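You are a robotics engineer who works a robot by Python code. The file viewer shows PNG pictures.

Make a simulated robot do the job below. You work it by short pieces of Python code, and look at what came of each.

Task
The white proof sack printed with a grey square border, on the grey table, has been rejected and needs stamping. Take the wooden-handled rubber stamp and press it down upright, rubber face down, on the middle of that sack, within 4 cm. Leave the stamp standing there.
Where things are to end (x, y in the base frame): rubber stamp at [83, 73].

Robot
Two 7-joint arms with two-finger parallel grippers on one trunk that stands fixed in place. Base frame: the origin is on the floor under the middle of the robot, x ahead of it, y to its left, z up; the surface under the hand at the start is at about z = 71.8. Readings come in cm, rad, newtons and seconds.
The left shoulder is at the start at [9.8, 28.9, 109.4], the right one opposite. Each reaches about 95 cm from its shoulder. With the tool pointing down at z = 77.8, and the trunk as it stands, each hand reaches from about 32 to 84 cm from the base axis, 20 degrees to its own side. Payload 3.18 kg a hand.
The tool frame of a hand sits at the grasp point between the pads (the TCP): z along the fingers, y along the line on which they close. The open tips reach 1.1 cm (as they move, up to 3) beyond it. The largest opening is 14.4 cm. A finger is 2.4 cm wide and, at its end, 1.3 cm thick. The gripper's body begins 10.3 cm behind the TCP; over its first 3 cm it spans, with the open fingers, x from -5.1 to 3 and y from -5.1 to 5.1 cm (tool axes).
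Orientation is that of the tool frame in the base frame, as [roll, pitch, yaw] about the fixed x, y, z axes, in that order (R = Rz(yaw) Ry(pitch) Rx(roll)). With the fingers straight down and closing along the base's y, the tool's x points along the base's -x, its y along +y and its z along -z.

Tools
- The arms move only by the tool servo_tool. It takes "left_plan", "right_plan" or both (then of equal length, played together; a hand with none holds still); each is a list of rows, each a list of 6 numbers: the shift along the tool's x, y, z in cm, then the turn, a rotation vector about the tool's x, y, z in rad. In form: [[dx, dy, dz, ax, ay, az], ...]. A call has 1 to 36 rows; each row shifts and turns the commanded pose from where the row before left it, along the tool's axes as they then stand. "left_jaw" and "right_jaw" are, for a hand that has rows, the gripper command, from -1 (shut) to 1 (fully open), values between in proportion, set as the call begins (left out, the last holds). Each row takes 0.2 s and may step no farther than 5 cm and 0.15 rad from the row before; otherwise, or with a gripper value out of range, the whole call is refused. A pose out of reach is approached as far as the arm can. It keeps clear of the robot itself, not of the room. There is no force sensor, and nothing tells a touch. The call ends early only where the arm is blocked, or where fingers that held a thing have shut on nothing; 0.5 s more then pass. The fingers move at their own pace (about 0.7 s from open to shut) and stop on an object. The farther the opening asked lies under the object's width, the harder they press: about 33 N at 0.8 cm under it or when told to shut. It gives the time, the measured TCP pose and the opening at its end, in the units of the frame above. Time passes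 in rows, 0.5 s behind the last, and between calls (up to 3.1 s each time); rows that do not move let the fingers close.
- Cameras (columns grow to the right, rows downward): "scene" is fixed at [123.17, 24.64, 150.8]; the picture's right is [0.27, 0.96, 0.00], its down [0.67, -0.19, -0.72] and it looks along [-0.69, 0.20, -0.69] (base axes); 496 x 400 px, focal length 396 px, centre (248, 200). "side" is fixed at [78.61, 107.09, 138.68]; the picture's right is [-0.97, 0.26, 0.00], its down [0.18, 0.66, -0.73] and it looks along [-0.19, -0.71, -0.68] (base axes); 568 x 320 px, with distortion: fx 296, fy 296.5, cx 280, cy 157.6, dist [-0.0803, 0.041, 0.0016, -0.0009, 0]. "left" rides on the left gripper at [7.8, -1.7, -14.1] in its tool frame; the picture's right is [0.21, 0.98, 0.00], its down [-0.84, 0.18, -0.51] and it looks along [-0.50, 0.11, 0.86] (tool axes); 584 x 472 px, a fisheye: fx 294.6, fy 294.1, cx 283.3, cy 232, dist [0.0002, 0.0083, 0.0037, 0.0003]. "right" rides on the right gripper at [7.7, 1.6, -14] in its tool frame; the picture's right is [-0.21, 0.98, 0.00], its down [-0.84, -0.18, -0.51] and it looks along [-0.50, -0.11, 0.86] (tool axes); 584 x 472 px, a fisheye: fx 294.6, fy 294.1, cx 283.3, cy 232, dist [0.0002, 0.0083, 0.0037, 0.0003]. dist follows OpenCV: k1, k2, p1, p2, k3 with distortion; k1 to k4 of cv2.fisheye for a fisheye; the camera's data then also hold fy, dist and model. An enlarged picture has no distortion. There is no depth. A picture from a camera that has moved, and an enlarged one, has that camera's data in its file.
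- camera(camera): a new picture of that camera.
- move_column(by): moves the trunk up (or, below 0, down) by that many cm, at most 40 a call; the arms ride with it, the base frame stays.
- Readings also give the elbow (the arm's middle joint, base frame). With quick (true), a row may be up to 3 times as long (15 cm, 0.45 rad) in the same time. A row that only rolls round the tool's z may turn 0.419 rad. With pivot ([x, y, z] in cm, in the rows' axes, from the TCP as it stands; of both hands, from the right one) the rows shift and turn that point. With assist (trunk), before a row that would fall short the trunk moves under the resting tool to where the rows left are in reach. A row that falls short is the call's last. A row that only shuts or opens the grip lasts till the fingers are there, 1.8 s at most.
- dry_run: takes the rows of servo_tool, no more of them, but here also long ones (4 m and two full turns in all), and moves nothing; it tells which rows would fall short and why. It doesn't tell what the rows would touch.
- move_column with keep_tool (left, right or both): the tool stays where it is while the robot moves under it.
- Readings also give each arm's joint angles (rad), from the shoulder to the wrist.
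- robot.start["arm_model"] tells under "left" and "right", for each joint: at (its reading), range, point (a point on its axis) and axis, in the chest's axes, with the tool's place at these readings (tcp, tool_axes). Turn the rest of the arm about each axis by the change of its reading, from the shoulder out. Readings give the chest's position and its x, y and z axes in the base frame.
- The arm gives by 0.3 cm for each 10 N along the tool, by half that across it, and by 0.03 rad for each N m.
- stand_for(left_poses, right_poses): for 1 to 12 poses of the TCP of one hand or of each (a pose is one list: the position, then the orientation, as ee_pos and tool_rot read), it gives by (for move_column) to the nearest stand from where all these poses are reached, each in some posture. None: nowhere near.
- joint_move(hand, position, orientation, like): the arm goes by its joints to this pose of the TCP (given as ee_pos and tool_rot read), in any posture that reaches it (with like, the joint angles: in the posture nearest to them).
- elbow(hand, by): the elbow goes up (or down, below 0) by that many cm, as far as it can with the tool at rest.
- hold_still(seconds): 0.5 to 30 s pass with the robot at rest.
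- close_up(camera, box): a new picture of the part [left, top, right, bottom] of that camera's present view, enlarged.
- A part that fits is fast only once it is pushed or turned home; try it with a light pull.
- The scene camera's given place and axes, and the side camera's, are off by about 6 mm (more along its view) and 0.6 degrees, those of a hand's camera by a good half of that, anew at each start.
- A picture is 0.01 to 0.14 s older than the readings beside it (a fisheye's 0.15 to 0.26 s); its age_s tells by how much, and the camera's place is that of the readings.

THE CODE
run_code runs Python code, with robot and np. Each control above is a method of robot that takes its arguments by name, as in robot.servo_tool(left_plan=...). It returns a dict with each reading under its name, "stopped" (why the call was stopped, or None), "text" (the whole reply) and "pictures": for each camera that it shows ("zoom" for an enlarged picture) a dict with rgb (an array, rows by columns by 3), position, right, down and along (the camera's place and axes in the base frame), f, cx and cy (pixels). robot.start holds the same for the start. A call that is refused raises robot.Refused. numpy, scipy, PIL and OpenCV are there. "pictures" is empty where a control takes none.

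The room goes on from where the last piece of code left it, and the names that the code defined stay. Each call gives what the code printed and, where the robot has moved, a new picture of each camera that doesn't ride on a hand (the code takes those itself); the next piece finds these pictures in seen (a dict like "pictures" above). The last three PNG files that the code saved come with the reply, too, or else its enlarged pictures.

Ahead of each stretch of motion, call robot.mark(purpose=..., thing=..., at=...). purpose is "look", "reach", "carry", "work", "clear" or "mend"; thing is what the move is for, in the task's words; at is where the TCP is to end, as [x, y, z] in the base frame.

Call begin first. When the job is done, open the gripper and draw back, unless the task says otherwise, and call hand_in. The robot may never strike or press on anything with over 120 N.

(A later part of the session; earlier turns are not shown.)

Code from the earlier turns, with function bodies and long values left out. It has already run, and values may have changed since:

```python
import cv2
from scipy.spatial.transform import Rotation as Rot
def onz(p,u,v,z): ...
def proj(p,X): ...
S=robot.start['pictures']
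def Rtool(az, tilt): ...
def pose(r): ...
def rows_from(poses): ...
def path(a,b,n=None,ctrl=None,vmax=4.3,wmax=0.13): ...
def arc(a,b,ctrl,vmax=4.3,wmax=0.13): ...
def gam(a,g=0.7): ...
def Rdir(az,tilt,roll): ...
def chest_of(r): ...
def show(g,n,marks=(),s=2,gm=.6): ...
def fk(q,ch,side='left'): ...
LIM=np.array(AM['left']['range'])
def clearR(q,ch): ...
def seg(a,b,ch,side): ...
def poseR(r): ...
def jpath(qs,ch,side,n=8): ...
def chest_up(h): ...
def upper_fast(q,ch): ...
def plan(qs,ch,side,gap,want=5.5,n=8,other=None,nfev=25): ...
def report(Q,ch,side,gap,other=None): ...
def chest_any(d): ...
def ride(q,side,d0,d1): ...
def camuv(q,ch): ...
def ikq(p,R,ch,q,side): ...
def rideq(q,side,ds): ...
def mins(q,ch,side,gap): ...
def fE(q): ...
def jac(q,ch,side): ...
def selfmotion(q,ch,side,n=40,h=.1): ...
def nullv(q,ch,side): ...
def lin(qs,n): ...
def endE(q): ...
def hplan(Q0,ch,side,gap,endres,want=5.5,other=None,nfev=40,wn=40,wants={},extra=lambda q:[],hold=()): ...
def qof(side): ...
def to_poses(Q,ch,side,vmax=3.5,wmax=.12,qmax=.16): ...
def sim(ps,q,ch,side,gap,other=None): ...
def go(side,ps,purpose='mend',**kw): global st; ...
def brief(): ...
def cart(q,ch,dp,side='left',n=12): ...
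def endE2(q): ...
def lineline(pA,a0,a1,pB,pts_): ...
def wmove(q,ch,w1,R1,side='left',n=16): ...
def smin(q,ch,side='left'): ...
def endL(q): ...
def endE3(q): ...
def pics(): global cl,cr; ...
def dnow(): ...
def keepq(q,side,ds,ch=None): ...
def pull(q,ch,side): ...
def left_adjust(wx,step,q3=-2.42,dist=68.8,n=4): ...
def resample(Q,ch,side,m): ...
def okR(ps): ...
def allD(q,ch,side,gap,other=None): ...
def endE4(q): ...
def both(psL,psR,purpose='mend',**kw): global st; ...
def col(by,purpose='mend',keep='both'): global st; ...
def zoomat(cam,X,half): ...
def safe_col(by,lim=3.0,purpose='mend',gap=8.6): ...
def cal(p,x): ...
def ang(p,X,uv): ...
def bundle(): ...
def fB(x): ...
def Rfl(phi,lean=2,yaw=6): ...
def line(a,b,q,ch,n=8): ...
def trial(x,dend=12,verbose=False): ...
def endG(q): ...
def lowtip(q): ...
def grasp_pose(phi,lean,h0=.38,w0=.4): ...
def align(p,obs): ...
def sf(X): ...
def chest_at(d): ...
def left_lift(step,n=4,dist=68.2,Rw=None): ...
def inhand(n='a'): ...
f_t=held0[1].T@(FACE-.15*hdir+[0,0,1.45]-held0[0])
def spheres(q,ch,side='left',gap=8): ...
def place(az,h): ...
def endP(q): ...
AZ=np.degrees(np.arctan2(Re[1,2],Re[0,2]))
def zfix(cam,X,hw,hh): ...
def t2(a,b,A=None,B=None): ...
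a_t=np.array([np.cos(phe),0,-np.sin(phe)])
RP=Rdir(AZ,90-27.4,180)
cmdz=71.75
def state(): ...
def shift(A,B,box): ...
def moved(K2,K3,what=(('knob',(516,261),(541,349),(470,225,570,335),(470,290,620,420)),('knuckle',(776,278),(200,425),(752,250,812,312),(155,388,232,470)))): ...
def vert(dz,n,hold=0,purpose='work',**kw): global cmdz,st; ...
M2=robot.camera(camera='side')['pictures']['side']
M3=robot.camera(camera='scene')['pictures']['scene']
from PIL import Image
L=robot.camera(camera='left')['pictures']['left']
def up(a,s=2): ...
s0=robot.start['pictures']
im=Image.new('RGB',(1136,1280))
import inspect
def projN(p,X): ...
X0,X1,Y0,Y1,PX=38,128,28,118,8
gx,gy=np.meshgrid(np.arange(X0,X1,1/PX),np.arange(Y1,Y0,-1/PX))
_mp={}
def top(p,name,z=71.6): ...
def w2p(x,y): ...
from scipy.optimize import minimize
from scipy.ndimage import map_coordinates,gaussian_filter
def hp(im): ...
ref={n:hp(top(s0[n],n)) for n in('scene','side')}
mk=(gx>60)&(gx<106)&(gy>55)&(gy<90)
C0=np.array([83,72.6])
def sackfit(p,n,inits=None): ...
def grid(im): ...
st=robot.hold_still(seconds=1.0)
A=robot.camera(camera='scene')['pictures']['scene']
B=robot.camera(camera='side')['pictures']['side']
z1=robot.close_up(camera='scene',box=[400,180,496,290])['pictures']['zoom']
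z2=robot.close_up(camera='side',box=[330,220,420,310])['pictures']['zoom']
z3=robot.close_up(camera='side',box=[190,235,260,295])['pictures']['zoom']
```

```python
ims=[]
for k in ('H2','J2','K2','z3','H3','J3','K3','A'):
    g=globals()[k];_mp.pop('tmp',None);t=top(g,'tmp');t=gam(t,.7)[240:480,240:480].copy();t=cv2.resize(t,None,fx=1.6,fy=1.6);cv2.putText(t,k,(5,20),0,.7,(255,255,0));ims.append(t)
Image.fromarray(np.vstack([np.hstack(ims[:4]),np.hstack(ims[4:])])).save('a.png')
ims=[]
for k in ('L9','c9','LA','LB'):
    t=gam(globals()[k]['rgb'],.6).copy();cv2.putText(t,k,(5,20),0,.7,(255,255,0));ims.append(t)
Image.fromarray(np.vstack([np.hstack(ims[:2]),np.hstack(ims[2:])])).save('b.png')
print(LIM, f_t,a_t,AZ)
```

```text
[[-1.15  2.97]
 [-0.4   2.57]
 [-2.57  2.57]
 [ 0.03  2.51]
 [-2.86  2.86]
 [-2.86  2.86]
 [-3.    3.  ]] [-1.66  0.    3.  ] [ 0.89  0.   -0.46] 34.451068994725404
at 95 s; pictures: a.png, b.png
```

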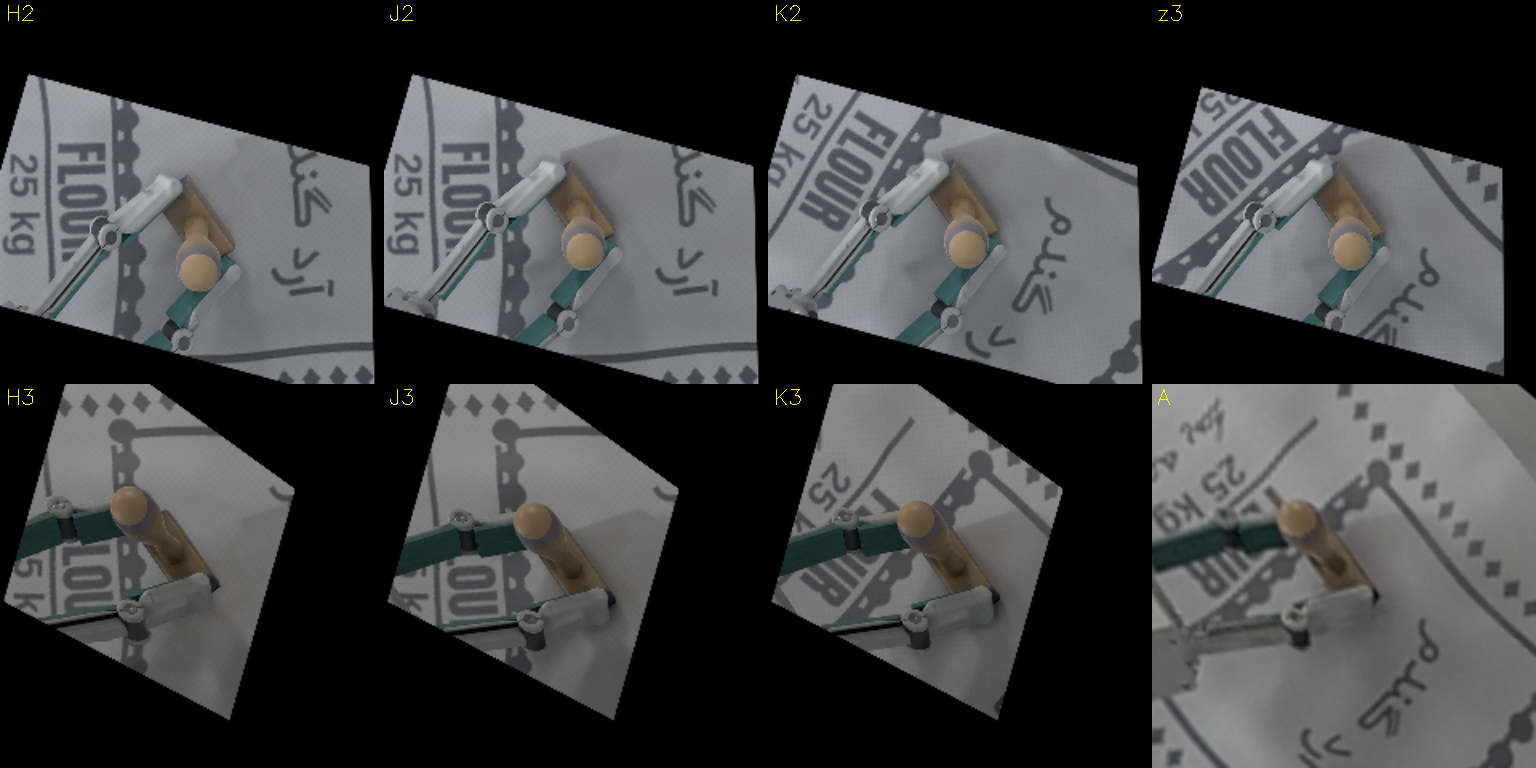

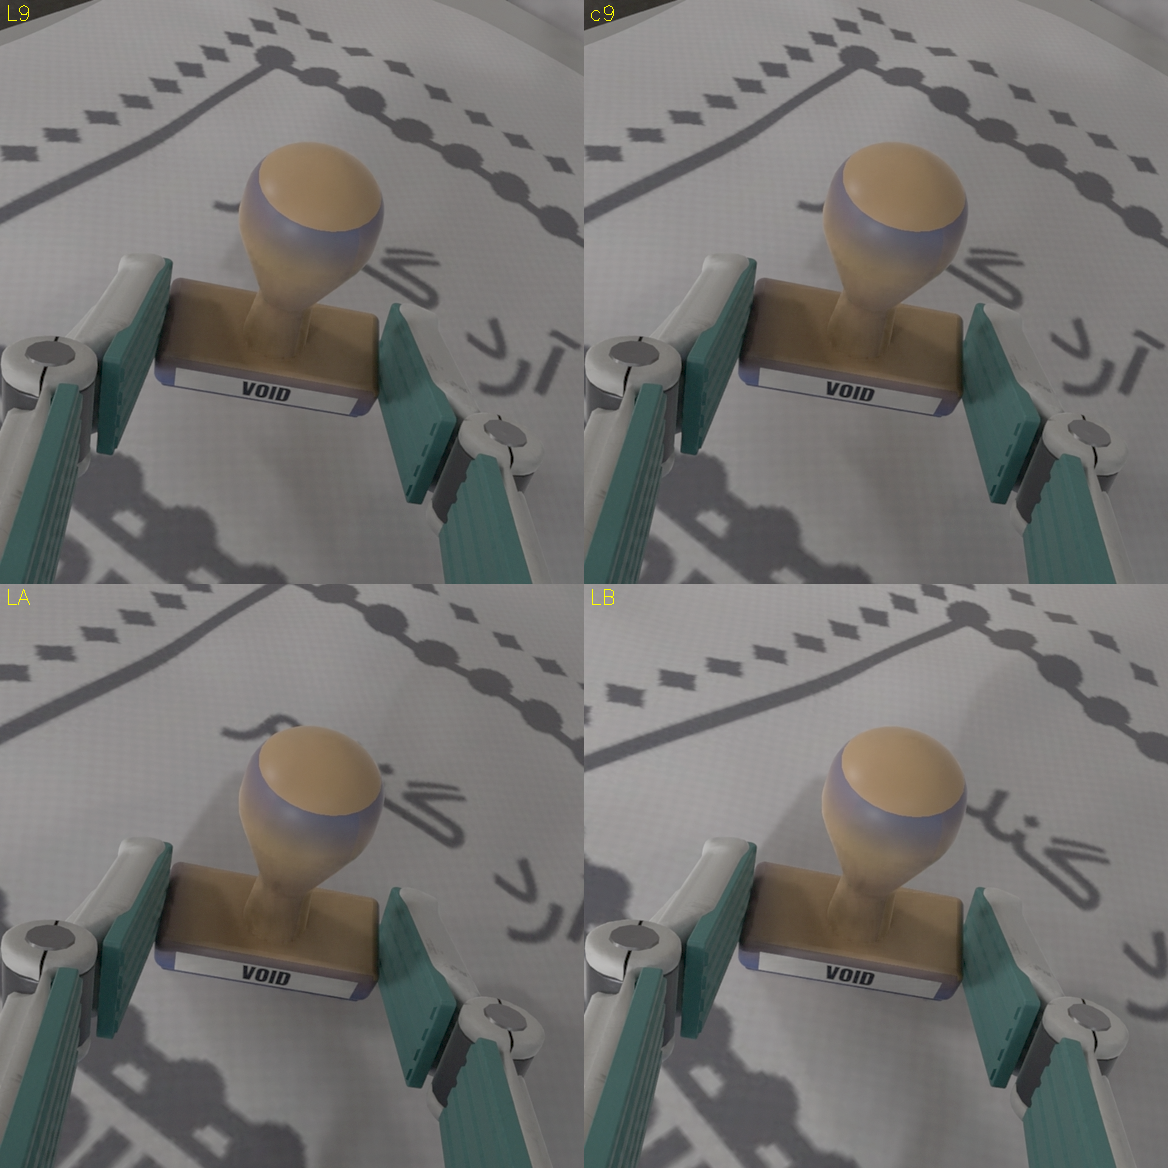

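```python
ch=chest_of(st);q0=qof('left');P0=pose(st)
Rz=lambda a:Rot.from_euler('z',a,degrees=True).as_matrix()
TH=-50.3;DSH=np.array([-2.68,-3.38]);CB=np.array([83,73.])
PIV=CB+np.linalg.solve(np.eye(2)-Rz(TH)[:2,:2],DSH);MID=CB+DSH;print('pivot',PIV,'mid',MID)
print('RP vs',np.degrees(Rot.from_matrix(RP.T@Rdir(AZ,62.6,180)).as_rotvec()))
def err(q,P): f=fk(q,ch);return round(float(np.linalg.norm(f[0]-P[0])),2)
for d in (0,-15,-25,-35,-50):
    R=Rz(d)@RP;P=(np.r_[MID,71.8]-R@f_t,R);q=line(P0,P,q0,ch)[-1];print('place',d,q.round(2),err(q,P),mins(q,ch,'left',6))
    R=Rz(d+50)@RP;P=(np.r_[CB,71.8]-R@f_t,R);q=line(P0,P,q0,ch)[-1];print('   regrip',q.round(2),err(q,P))
def tw(P,a): c=np.r_[PIV,0];return (Rz(a)@(P[0]-c)+c,Rz(a)@P[1])
for xy in ((60,73),(63,72),(65,72)):
  for az in (-10,10,30):
    for tl in (0,20):
        Pa=(np.r_[xy,73.],Rdir(az,tl,180));q=line(P0,Pa,q0,ch,12)[-1];ps=[tw(Pa,a) for a in np.linspace(0,50,8)]
        qs,m=sim(ps,q,ch,'left',14);print(xy,az,tl,qs[0].round(2),qs[-1].round(2),err(qs[0],ps[0]),err(qs[-1],ps[-1]))
```

```text
pivot [78.06 74.16] mid [80.32 69.62]
RP vs [0. 0. 0.]
place 0 [ 1.41  1.08 -1.45  1.29  0.43 -0.88 -1.33] 0.0 {'table': -2.3, 'apron': -0.3}
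   regrip [ 20.2    5.9   19.94 -17.33  42.06  -6.84 -39.73] 24.48
place -15 [ 1.42  1.18 -1.51  1.26  0.35 -0.46 -1.56] 0.0 {'table': -2.3, 'apron': -0.3}
   regrip [ 1.53  0.5  -1.38  0.39  0.59 -1.21 -1.19] 0.0
place -25 [ 1.5   1.2  -1.63  1.17  0.39 -0.15 -1.79] 0.0 {'table': -2.3, 'apron': -0.3}
   regrip [ 1.48  0.73 -1.39  0.79  0.58 -1.2  -1.2 ] 0.0
place -35 [ 1.7   1.16 -1.98  1.02  0.41  0.22 -1.93] 0.0 {'table': -2.3, 'apron': -0.3}
   regrip [ 1.46  0.86 -1.42  0.96  0.54 -1.05 -1.28] 0.0
place -50 [ 1.69  0.99 -2.23  0.58  0.29  0.85 -2.03] 0.0 {'table': -2.3, 'apron': -0.3}
   regrip [ 1.45  1.01 -1.48  1.07  0.46 -0.72 -1.46] 0.0
(60, 73) -10 0 [ 1.75  1.14 -1.66  0.86  2.16 -1.65 -3.11] [ 1.84  0.97 -1.79  0.99  2.17 -1.61 -1.94] 0.0 0.0
(60, 73) -10 20 [ 1.72  1.4  -1.67  1.18  2.13 -1.17 -3.29] [ 1.82  1.15 -1.77  1.46  1.63 -1.35 -1.65] 0.0 0.0
(60, 73) 10 0 [ 1.73  1.14 -1.61  0.86  2.14 -1.67 -2.75] [ 1.81  0.97 -1.73  0.99  2.15 -1.63 -1.58] 0.0 0.0
(60, 73) 10 20 [ 1.68  1.42 -1.62  1.3   1.9  -1.14 -2.77] [ 1.77  1.08 -1.7   1.4   1.65 -1.53 -1.23] 0.0 0.0
(60, 73) 30 0 [ 1.7   1.14 -1.55  0.86  2.12 -1.69 -2.39] [ 1.78  0.97 -1.68  1.    2.13 -1.66 -1.22] 0.0 0.0
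(60, 73) 30 20 [ 1.63  1.41 -1.56  1.37  1.72 -1.21 -2.25] [ 1.74  0.99 -1.64  1.29  1.72 -1.71 -0.87] 0.0 0.0
(63, 72) -10 0 [ 1.75  1.02 -1.64  0.7   2.18 -1.67 -3.14] [ 1.81  0.84 -1.76  0.73  2.22 -1.64 -2.08] 0.0 0.0
(63, 72) -10 20 [ 1.72  1.31 -1.67  1.1   2.13 -1.18 -3.27] [ 1.84  1.08 -1.81  1.3   1.68 -1.3  -1.75] 0.0 0.0
(63, 72) 10 0 [ 1.72  1.02 -1.59  0.7   2.15 -1.69 -2.78] [ 1.79  0.85 -1.71  0.73  2.19 -1.66 -1.72] 0.0 0.0
(63, 72) 10 20 [ 1.69  1.34 -1.62  1.22  1.9  -1.15 -2.76] [ 1.79  1.01 -1.73  1.23  1.68 -1.48 -1.34] 0.0 0.0
(63, 72) 30 0 [ 1.7   1.02 -1.53  0.7   2.12 -1.71 -2.42] [ 1.77  0.85 -1.65  0.73  2.15 -1.68 -1.36] 0.0 0.0
(63, 72) 30 20 [ 1.65  1.32 -1.56  1.29  1.73 -1.23 -2.25] [ 1.75  0.92 -1.65  1.1   1.73 -1.66 -0.99] 0.0 0.0
(65, 72) -10 0 [ 1.74  0.9  -1.62  0.49  2.19 -1.7  -3.22] [ 1.78  0.74 -1.72  0.48  2.24 -1.68 -2.2 ] 0.0 0.0
(65, 72) -10 20 [ 1.71  1.25 -1.65  1.01  2.15 -1.2  -3.3 ] [ 1.85  1.04 -1.83  1.2   1.72 -1.27 -1.84] 0.0 0.0
(65, 72) 10 0 [ 1.72  0.9  -1.56  0.49  2.15 -1.71 -2.86] [ 1.76  0.74 -1.67  0.48  2.2  -1.7  -1.84] 0.0 0.0
(65, 72) 10 20 [ 1.69  1.28 -1.61  1.14  1.92 -1.17 -2.78] [ 1.8   0.97 -1.74  1.13  1.7  -1.45 -1.42] 0.0 0.0
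(65, 72) 30 0 [ 1.7   0.9  -1.51  0.49  2.12 -1.73 -2.51] [ 1.75  0.74 -1.61  0.48  2.16 -1.71 -1.49] 0.0 0.0
(65, 72) 30 20 [ 1.65  1.26 -1.56  1.2   1.74 -1.24 -2.27] [ 1.75  0.87 -1.66  0.98  1.73 -1.63 -1.08] 0.0 0.0
at 95 s; pictures: none, as the robot has not moved
```

```python
RP2=Rz(-25)@RP
SP=MID+0.7*(CB-MID)/np.linalg.norm(CB-MID)
P0=pose(st);z0=(P0[0]+P0[1]@f_t)[2]
Pe=(np.r_[SP,z0+0.1]-RP2@f_t,RP2)
ps=path(P0,Pe,n=7,ctrl=[P0[0]+[0,0,1.8],Pe[0]+[0,0,1.8]])
qs,m=sim(ps,qof('left'),ch,'left',6);print(qs[-1],m)
if go('left',ps): cmdz+=0.1;state();g=inhand('a')
```

```text
[ 1.52  1.19 -1.66  1.14  0.45 -0.12 -1.86] {'table': -2.1, 'apron': -0.1}
t 97.4 stopped None chest [9.36, 0.03, 107.35] [0.9522, 0.0, -0.3056] [-15.2, 21.7]
   left [78.94, 69.83, 75.03] [-3.136, -1.091, 0.162] gap 6.2 q [1.529, 1.189, -1.669, 1.141, 0.473, -0.124, -1.874] elbow [26.72, 61.41, 100.58]
   right [44.27, -12.49, 52.03] [-2.0, 0.55, -0.886] gap 2.16 q [-0.133, 0.002, 0.059, 1.754, -2.101, 1.094, 0.237] elbow [-1.68, -29.11, 72.62]
cmd z 72.14999999999999 face [80.81 70.15 72.17] by joints [80.68 70.33 72.19] axis [ 0.11 -0.13]
label shift px 0 -1 0.85
at 97 s; pictures: scene, side, a.png
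```

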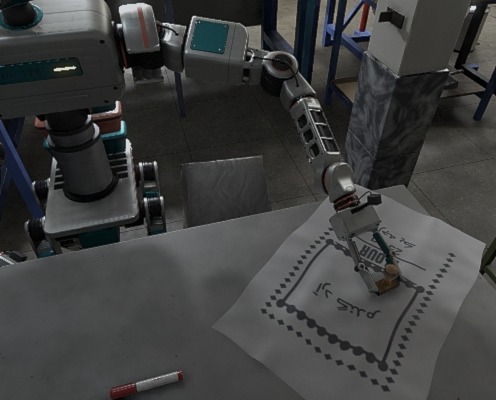

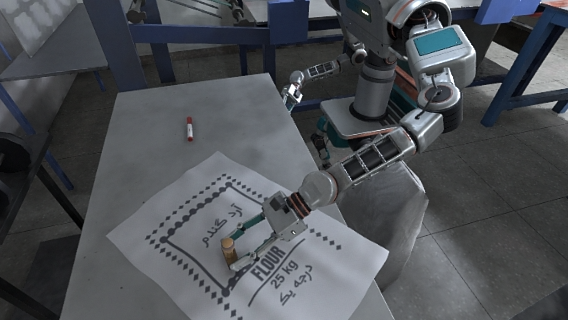

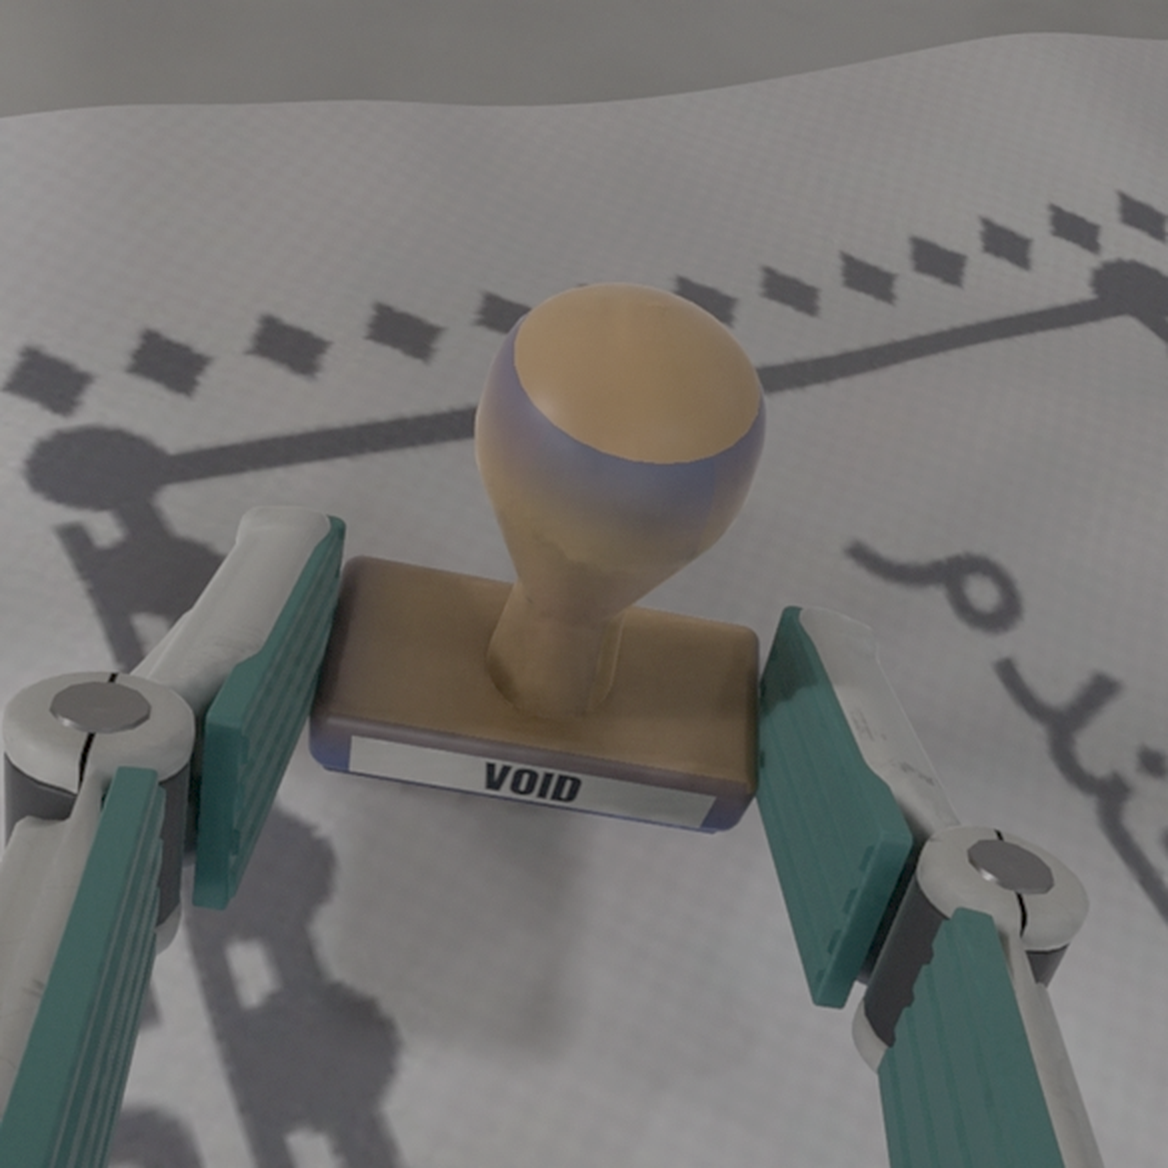

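```python
A1,B1=seen['scene'],seen['side']
print(sackfit(A1,'scene'),sackfit(B1,'side'))
Image.fromarray(np.vstack([np.hstack([grid(top(A,'scene')),grid(top(A1,'scene'))]),np.hstack([grid(top(B,'side')),grid(top(B1,'side'))])])).save('a.png')
z4=robot.close_up(camera='scene',box=[335,240,420,310])['pictures']['zoom'];show(z4,'b')
L1_=robot.camera(camera='left')['pictures']['left'];show(L1_,'c')
```

```text
(array([-54.91,  -5.76,  -6.29]), np.float64(0.66)) (array([-54.86,  -5.37,  -6.51]), np.float64(0.63))
at 97 s; pictures: a.png, b.png, c.png
```

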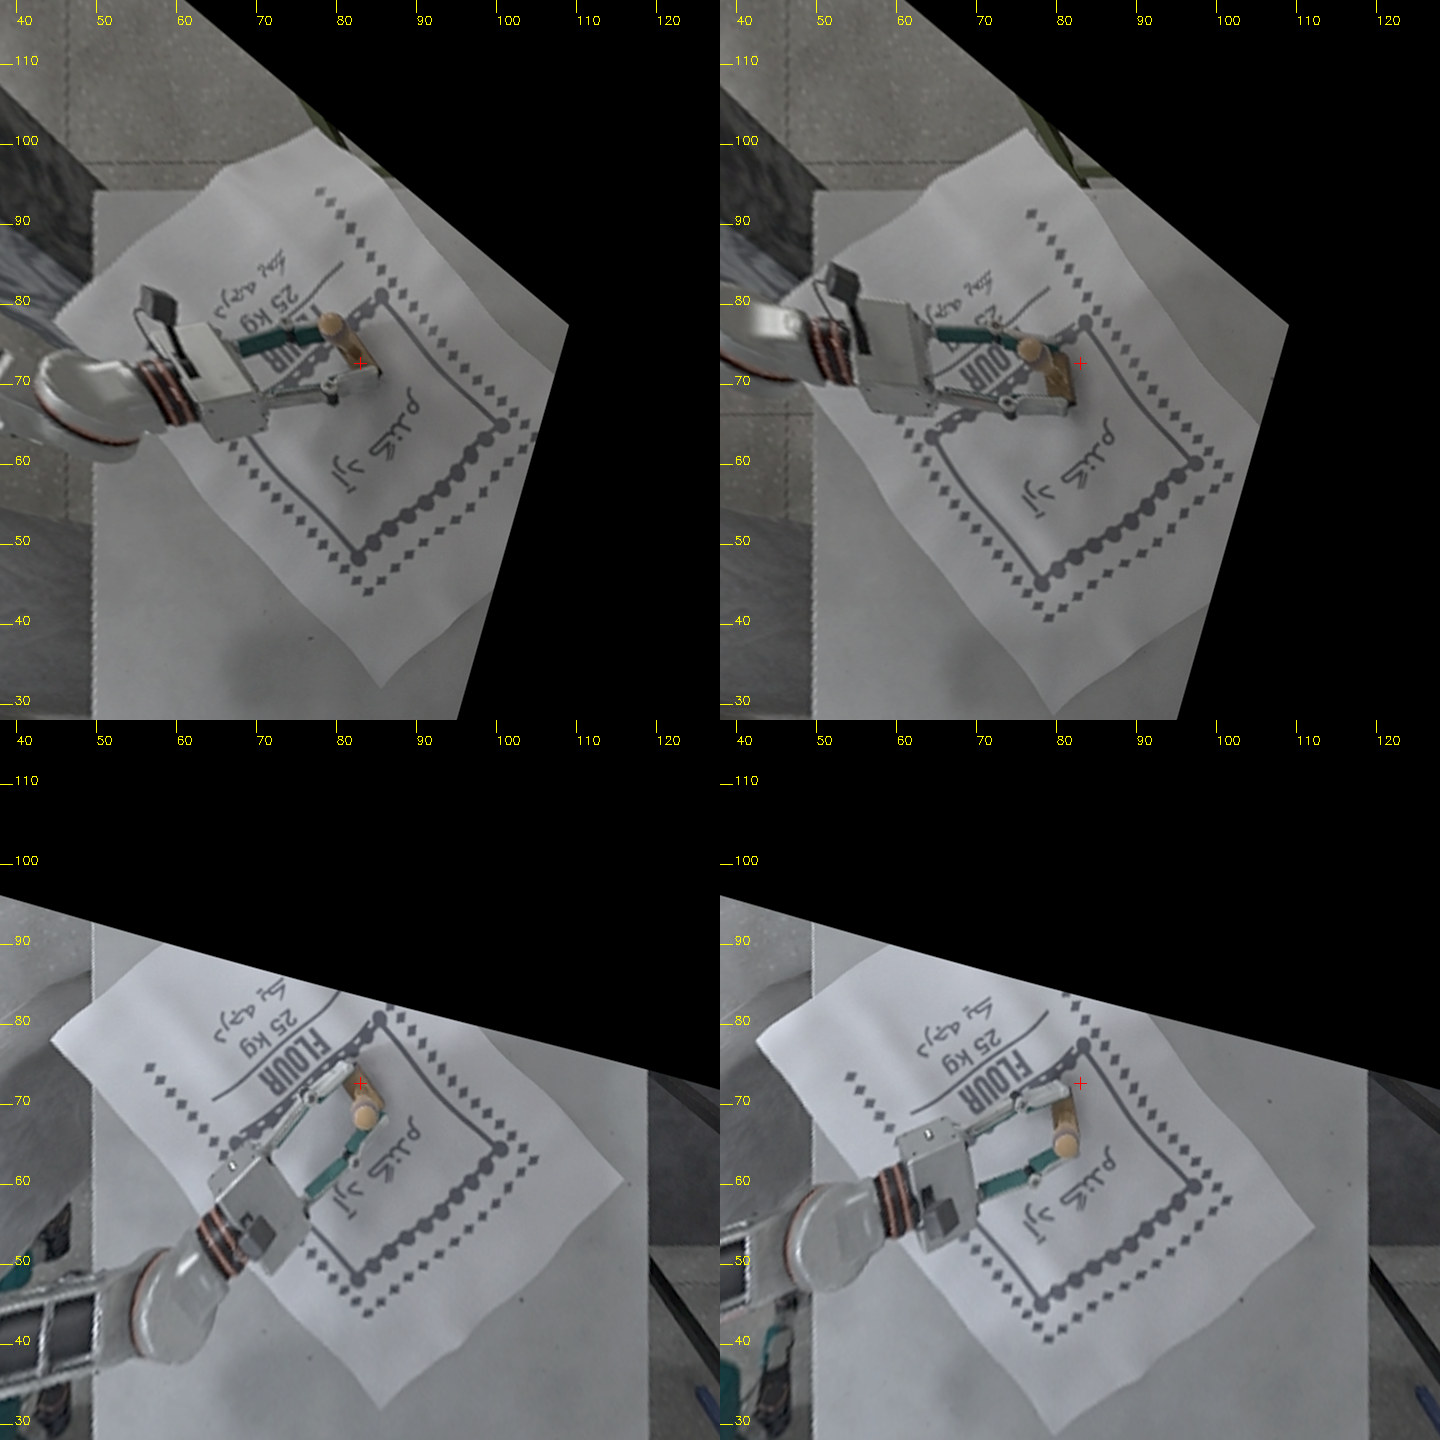

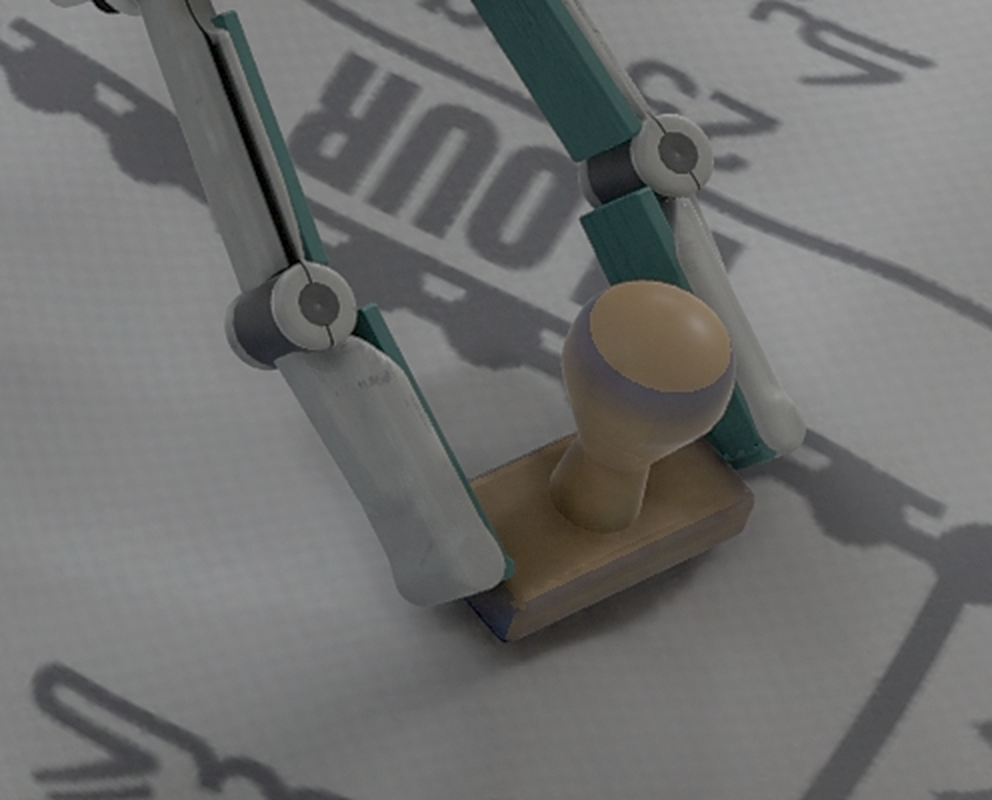

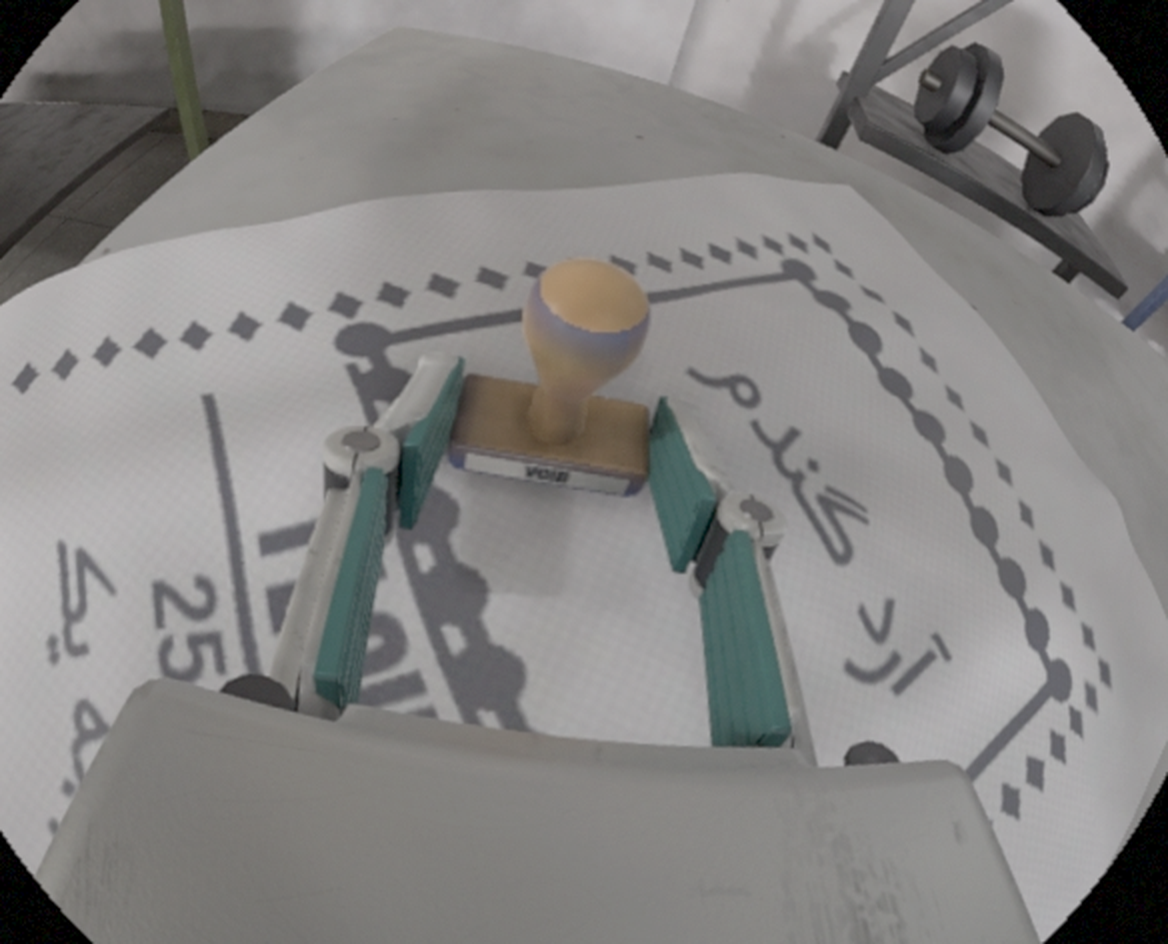

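```python
def sack(show_=True,prev=None):
    a=robot.camera(camera='scene')['pictures']['scene'];b=robot.camera(camera='side')['pictures']['side']
    fa,fb=sackfit(a,'scene'),sackfit(b,'side');x=(fa[0]+fb[0])/2;print('sack',fa,fb,'turn',x[0].round(1),'middle',(CB+x[1:]).round(2))
    if show_: Image.fromarray(np.hstack([grid(top(a,'scene')),grid(top(b,'side'))])).save('t.png')
    return x
ch=chest_of(st);P0=pose(st);F0=P0[0]+P0[1]@f_t
RP3=Rz(22)@RP2;Pe=(F0+[4.3,6.8,0.8]-RP3@f_t,RP3)
ps=path(P0,Pe,n=11,ctrl=[P0[0]+[0.5,0.8,1.0]])
qs,m=sim(ps,qof('left'),ch,'left',6);print(qs[-1],m)
if go('left',ps):
    cmdz+=0.8;state();g=inhand('a')
    z4=robot.close_up(camera='scene',box=[360,245,455,320])['pictures']['zoom'];show(z4,'b')
    x1=sack()
```

```text
[ 1.52  0.95 -1.55  0.81  0.59 -0.46 -1.73] {'table': -1.8, 'apron': 0.2}
t 100.2 stopped None chest [9.36, 0.04, 107.35] [0.9521, 0.0, -0.3057] [-15.2, 21.7]
   left [83.51, 75.84, 75.76] [-3.136, -1.095, 0.542] gap 6.2 q [1.51, 0.951, -1.531, 0.817, 0.574, -0.457, -1.73] elbow [33.49, 56.54, 98.39]
   right [44.27, -12.48, 52.02] [-2.0, 0.548, -0.887] gap 2.16 q [-0.133, 0.002, 0.059, 1.754, -2.101, 1.094, 0.237] elbow [-1.68, -29.11, 72.62]
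cmd z 72.94999999999999 face [85.13 76.84 72.91] by joints [84.99 76.89 72.77] axis [-0.04 -0.2 ]
label shift px 0 -1 0.52
sack (array([-46.73,  -0.77,   0.22]), np.float64(0.6)) (array([-46.92,  -0.39,  -0.07]), np.float64(0.58)) turn -46.8 middle [82.42 73.08]
at 100 s; pictures: scene, side, a.png, b.png, t.png
```

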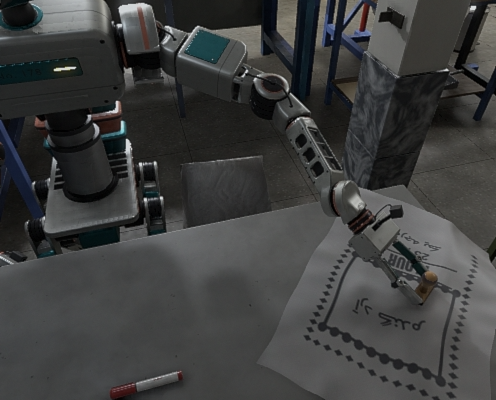

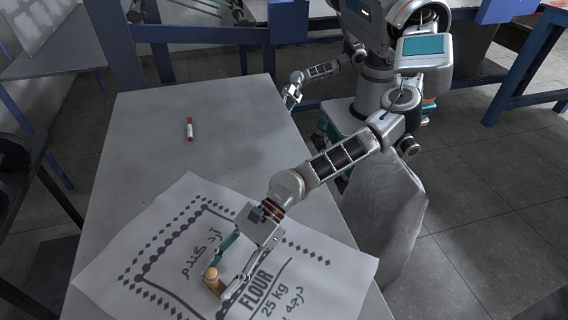

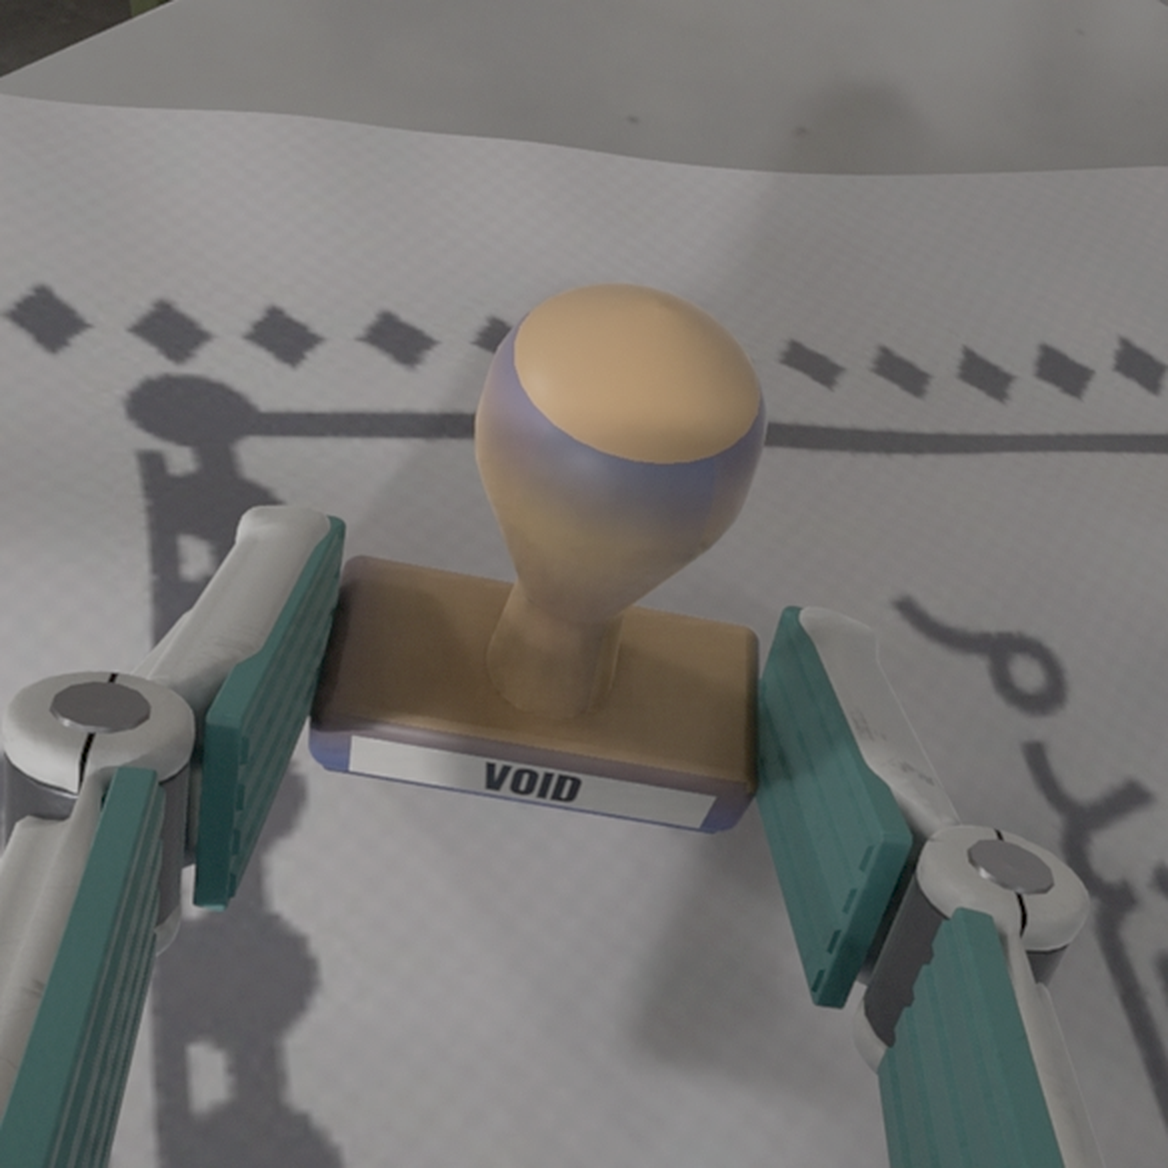

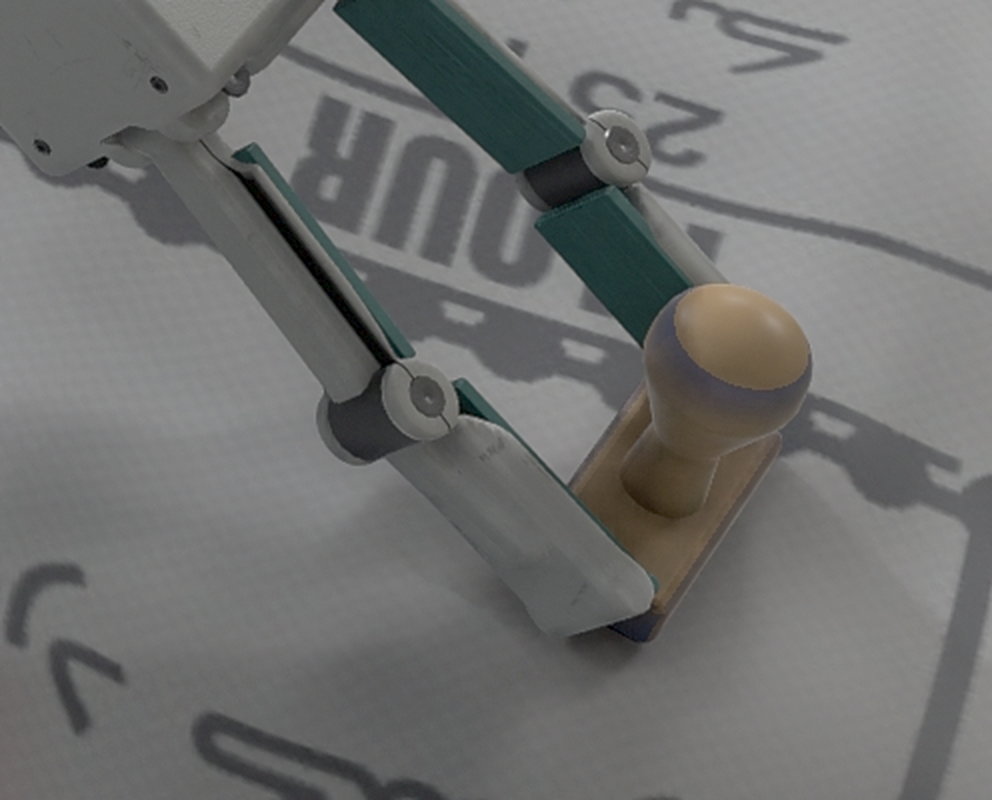

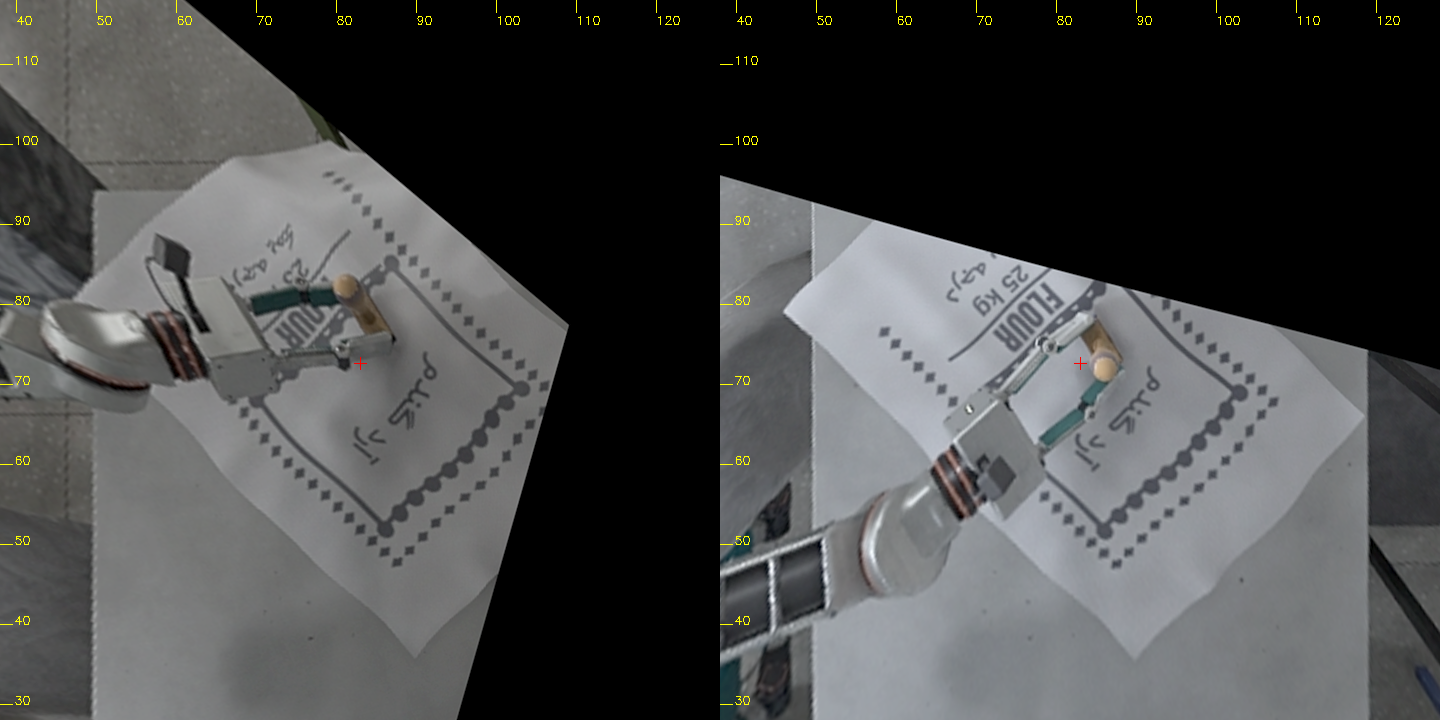

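```python
ch=chest_of(st);P0=pose(st)
sgn=np.sign((P0[1]@[0,1,0])@[np.sin(.54),-np.cos(.54),0]);s_t=f_t+[0,1.86*sgn,0];print('snag',P0[0]+P0[1]@s_t)
def slide(P0,end,dh,n,ctrl=None,dz=0):
    S0=P0[0]+P0[1]@s_t;pp=path((S0,P0[1]),(np.r_[end,S0[2]+dz],Rz(dh)@P0[1]),n=n,ctrl=[np.r_[c,S0[2]+dz] for c in (ctrl or [])])
    return [(p-R@s_t,R) for p,R in pp]
ps=slide(P0,[83.5,56.0],36,22,dz=0.3)
qs,m=sim(ps,qof('left'),ch,'left',6);print(qs[::4].round(2),qs[:,3].min(),m)
if qs[:,3].min()>0.5 and go('left',ps):
    cmdz+=0.3;state();g=inhand('a')
    x2=sack()
```

```text
snag [86.1  75.25 72.9 ]
[[ 1.51  0.95 -1.53  0.82  0.57 -0.46 -1.73]
 [ 1.49  0.95 -1.47  0.94  0.51 -0.68 -1.55]
 [ 1.46  0.91 -1.42  1.07  0.52 -1.   -1.34]
 [ 1.45  0.82 -1.37  1.12  0.58 -1.34 -1.14]
 [ 1.44  0.69 -1.32  1.09  0.65 -1.63 -0.98]
 [ 1.44  0.58 -1.28  1.03  0.7  -1.81 -0.87]] 0.817 {'table': -1.2, 'apron': 0.8}
t 105.0 stopped None chest [9.49, 0.12, 107.37] [0.9507, 0.0, -0.31] [-15.2, 21.7]
   left [80.95, 55.0, 76.16] [3.135, -1.09, 1.178] gap 6.2 q [1.438, 0.564, -1.26, 1.03, 0.717, -1.861, -0.836] elbow [41.11, 45.85, 93.85]
   right [44.26, -12.48, 52.02] [-2.0, 0.549, -0.885] gap 2.16 q [-0.131, 0.003, 0.059, 1.759, -2.103, 1.094, 0.241] elbow [-1.4, -29.09, 72.28]
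cmd z 73.24999999999999 face [81.69 56.74 73.3 ] by joints [81.64 57.   73.36] axis [-0.1  0.2]
label shift px 0 -1 0.53
sack (array([-39.65,   4.01,  -9.83]), np.float64(0.16)) (array([-39.95,   6.41,  -8.16]), np.float64(0.24)) turn -39.8 middle [88.21 64.  ]
at 105 s; pictures: scene, side, a.png, t.png
```

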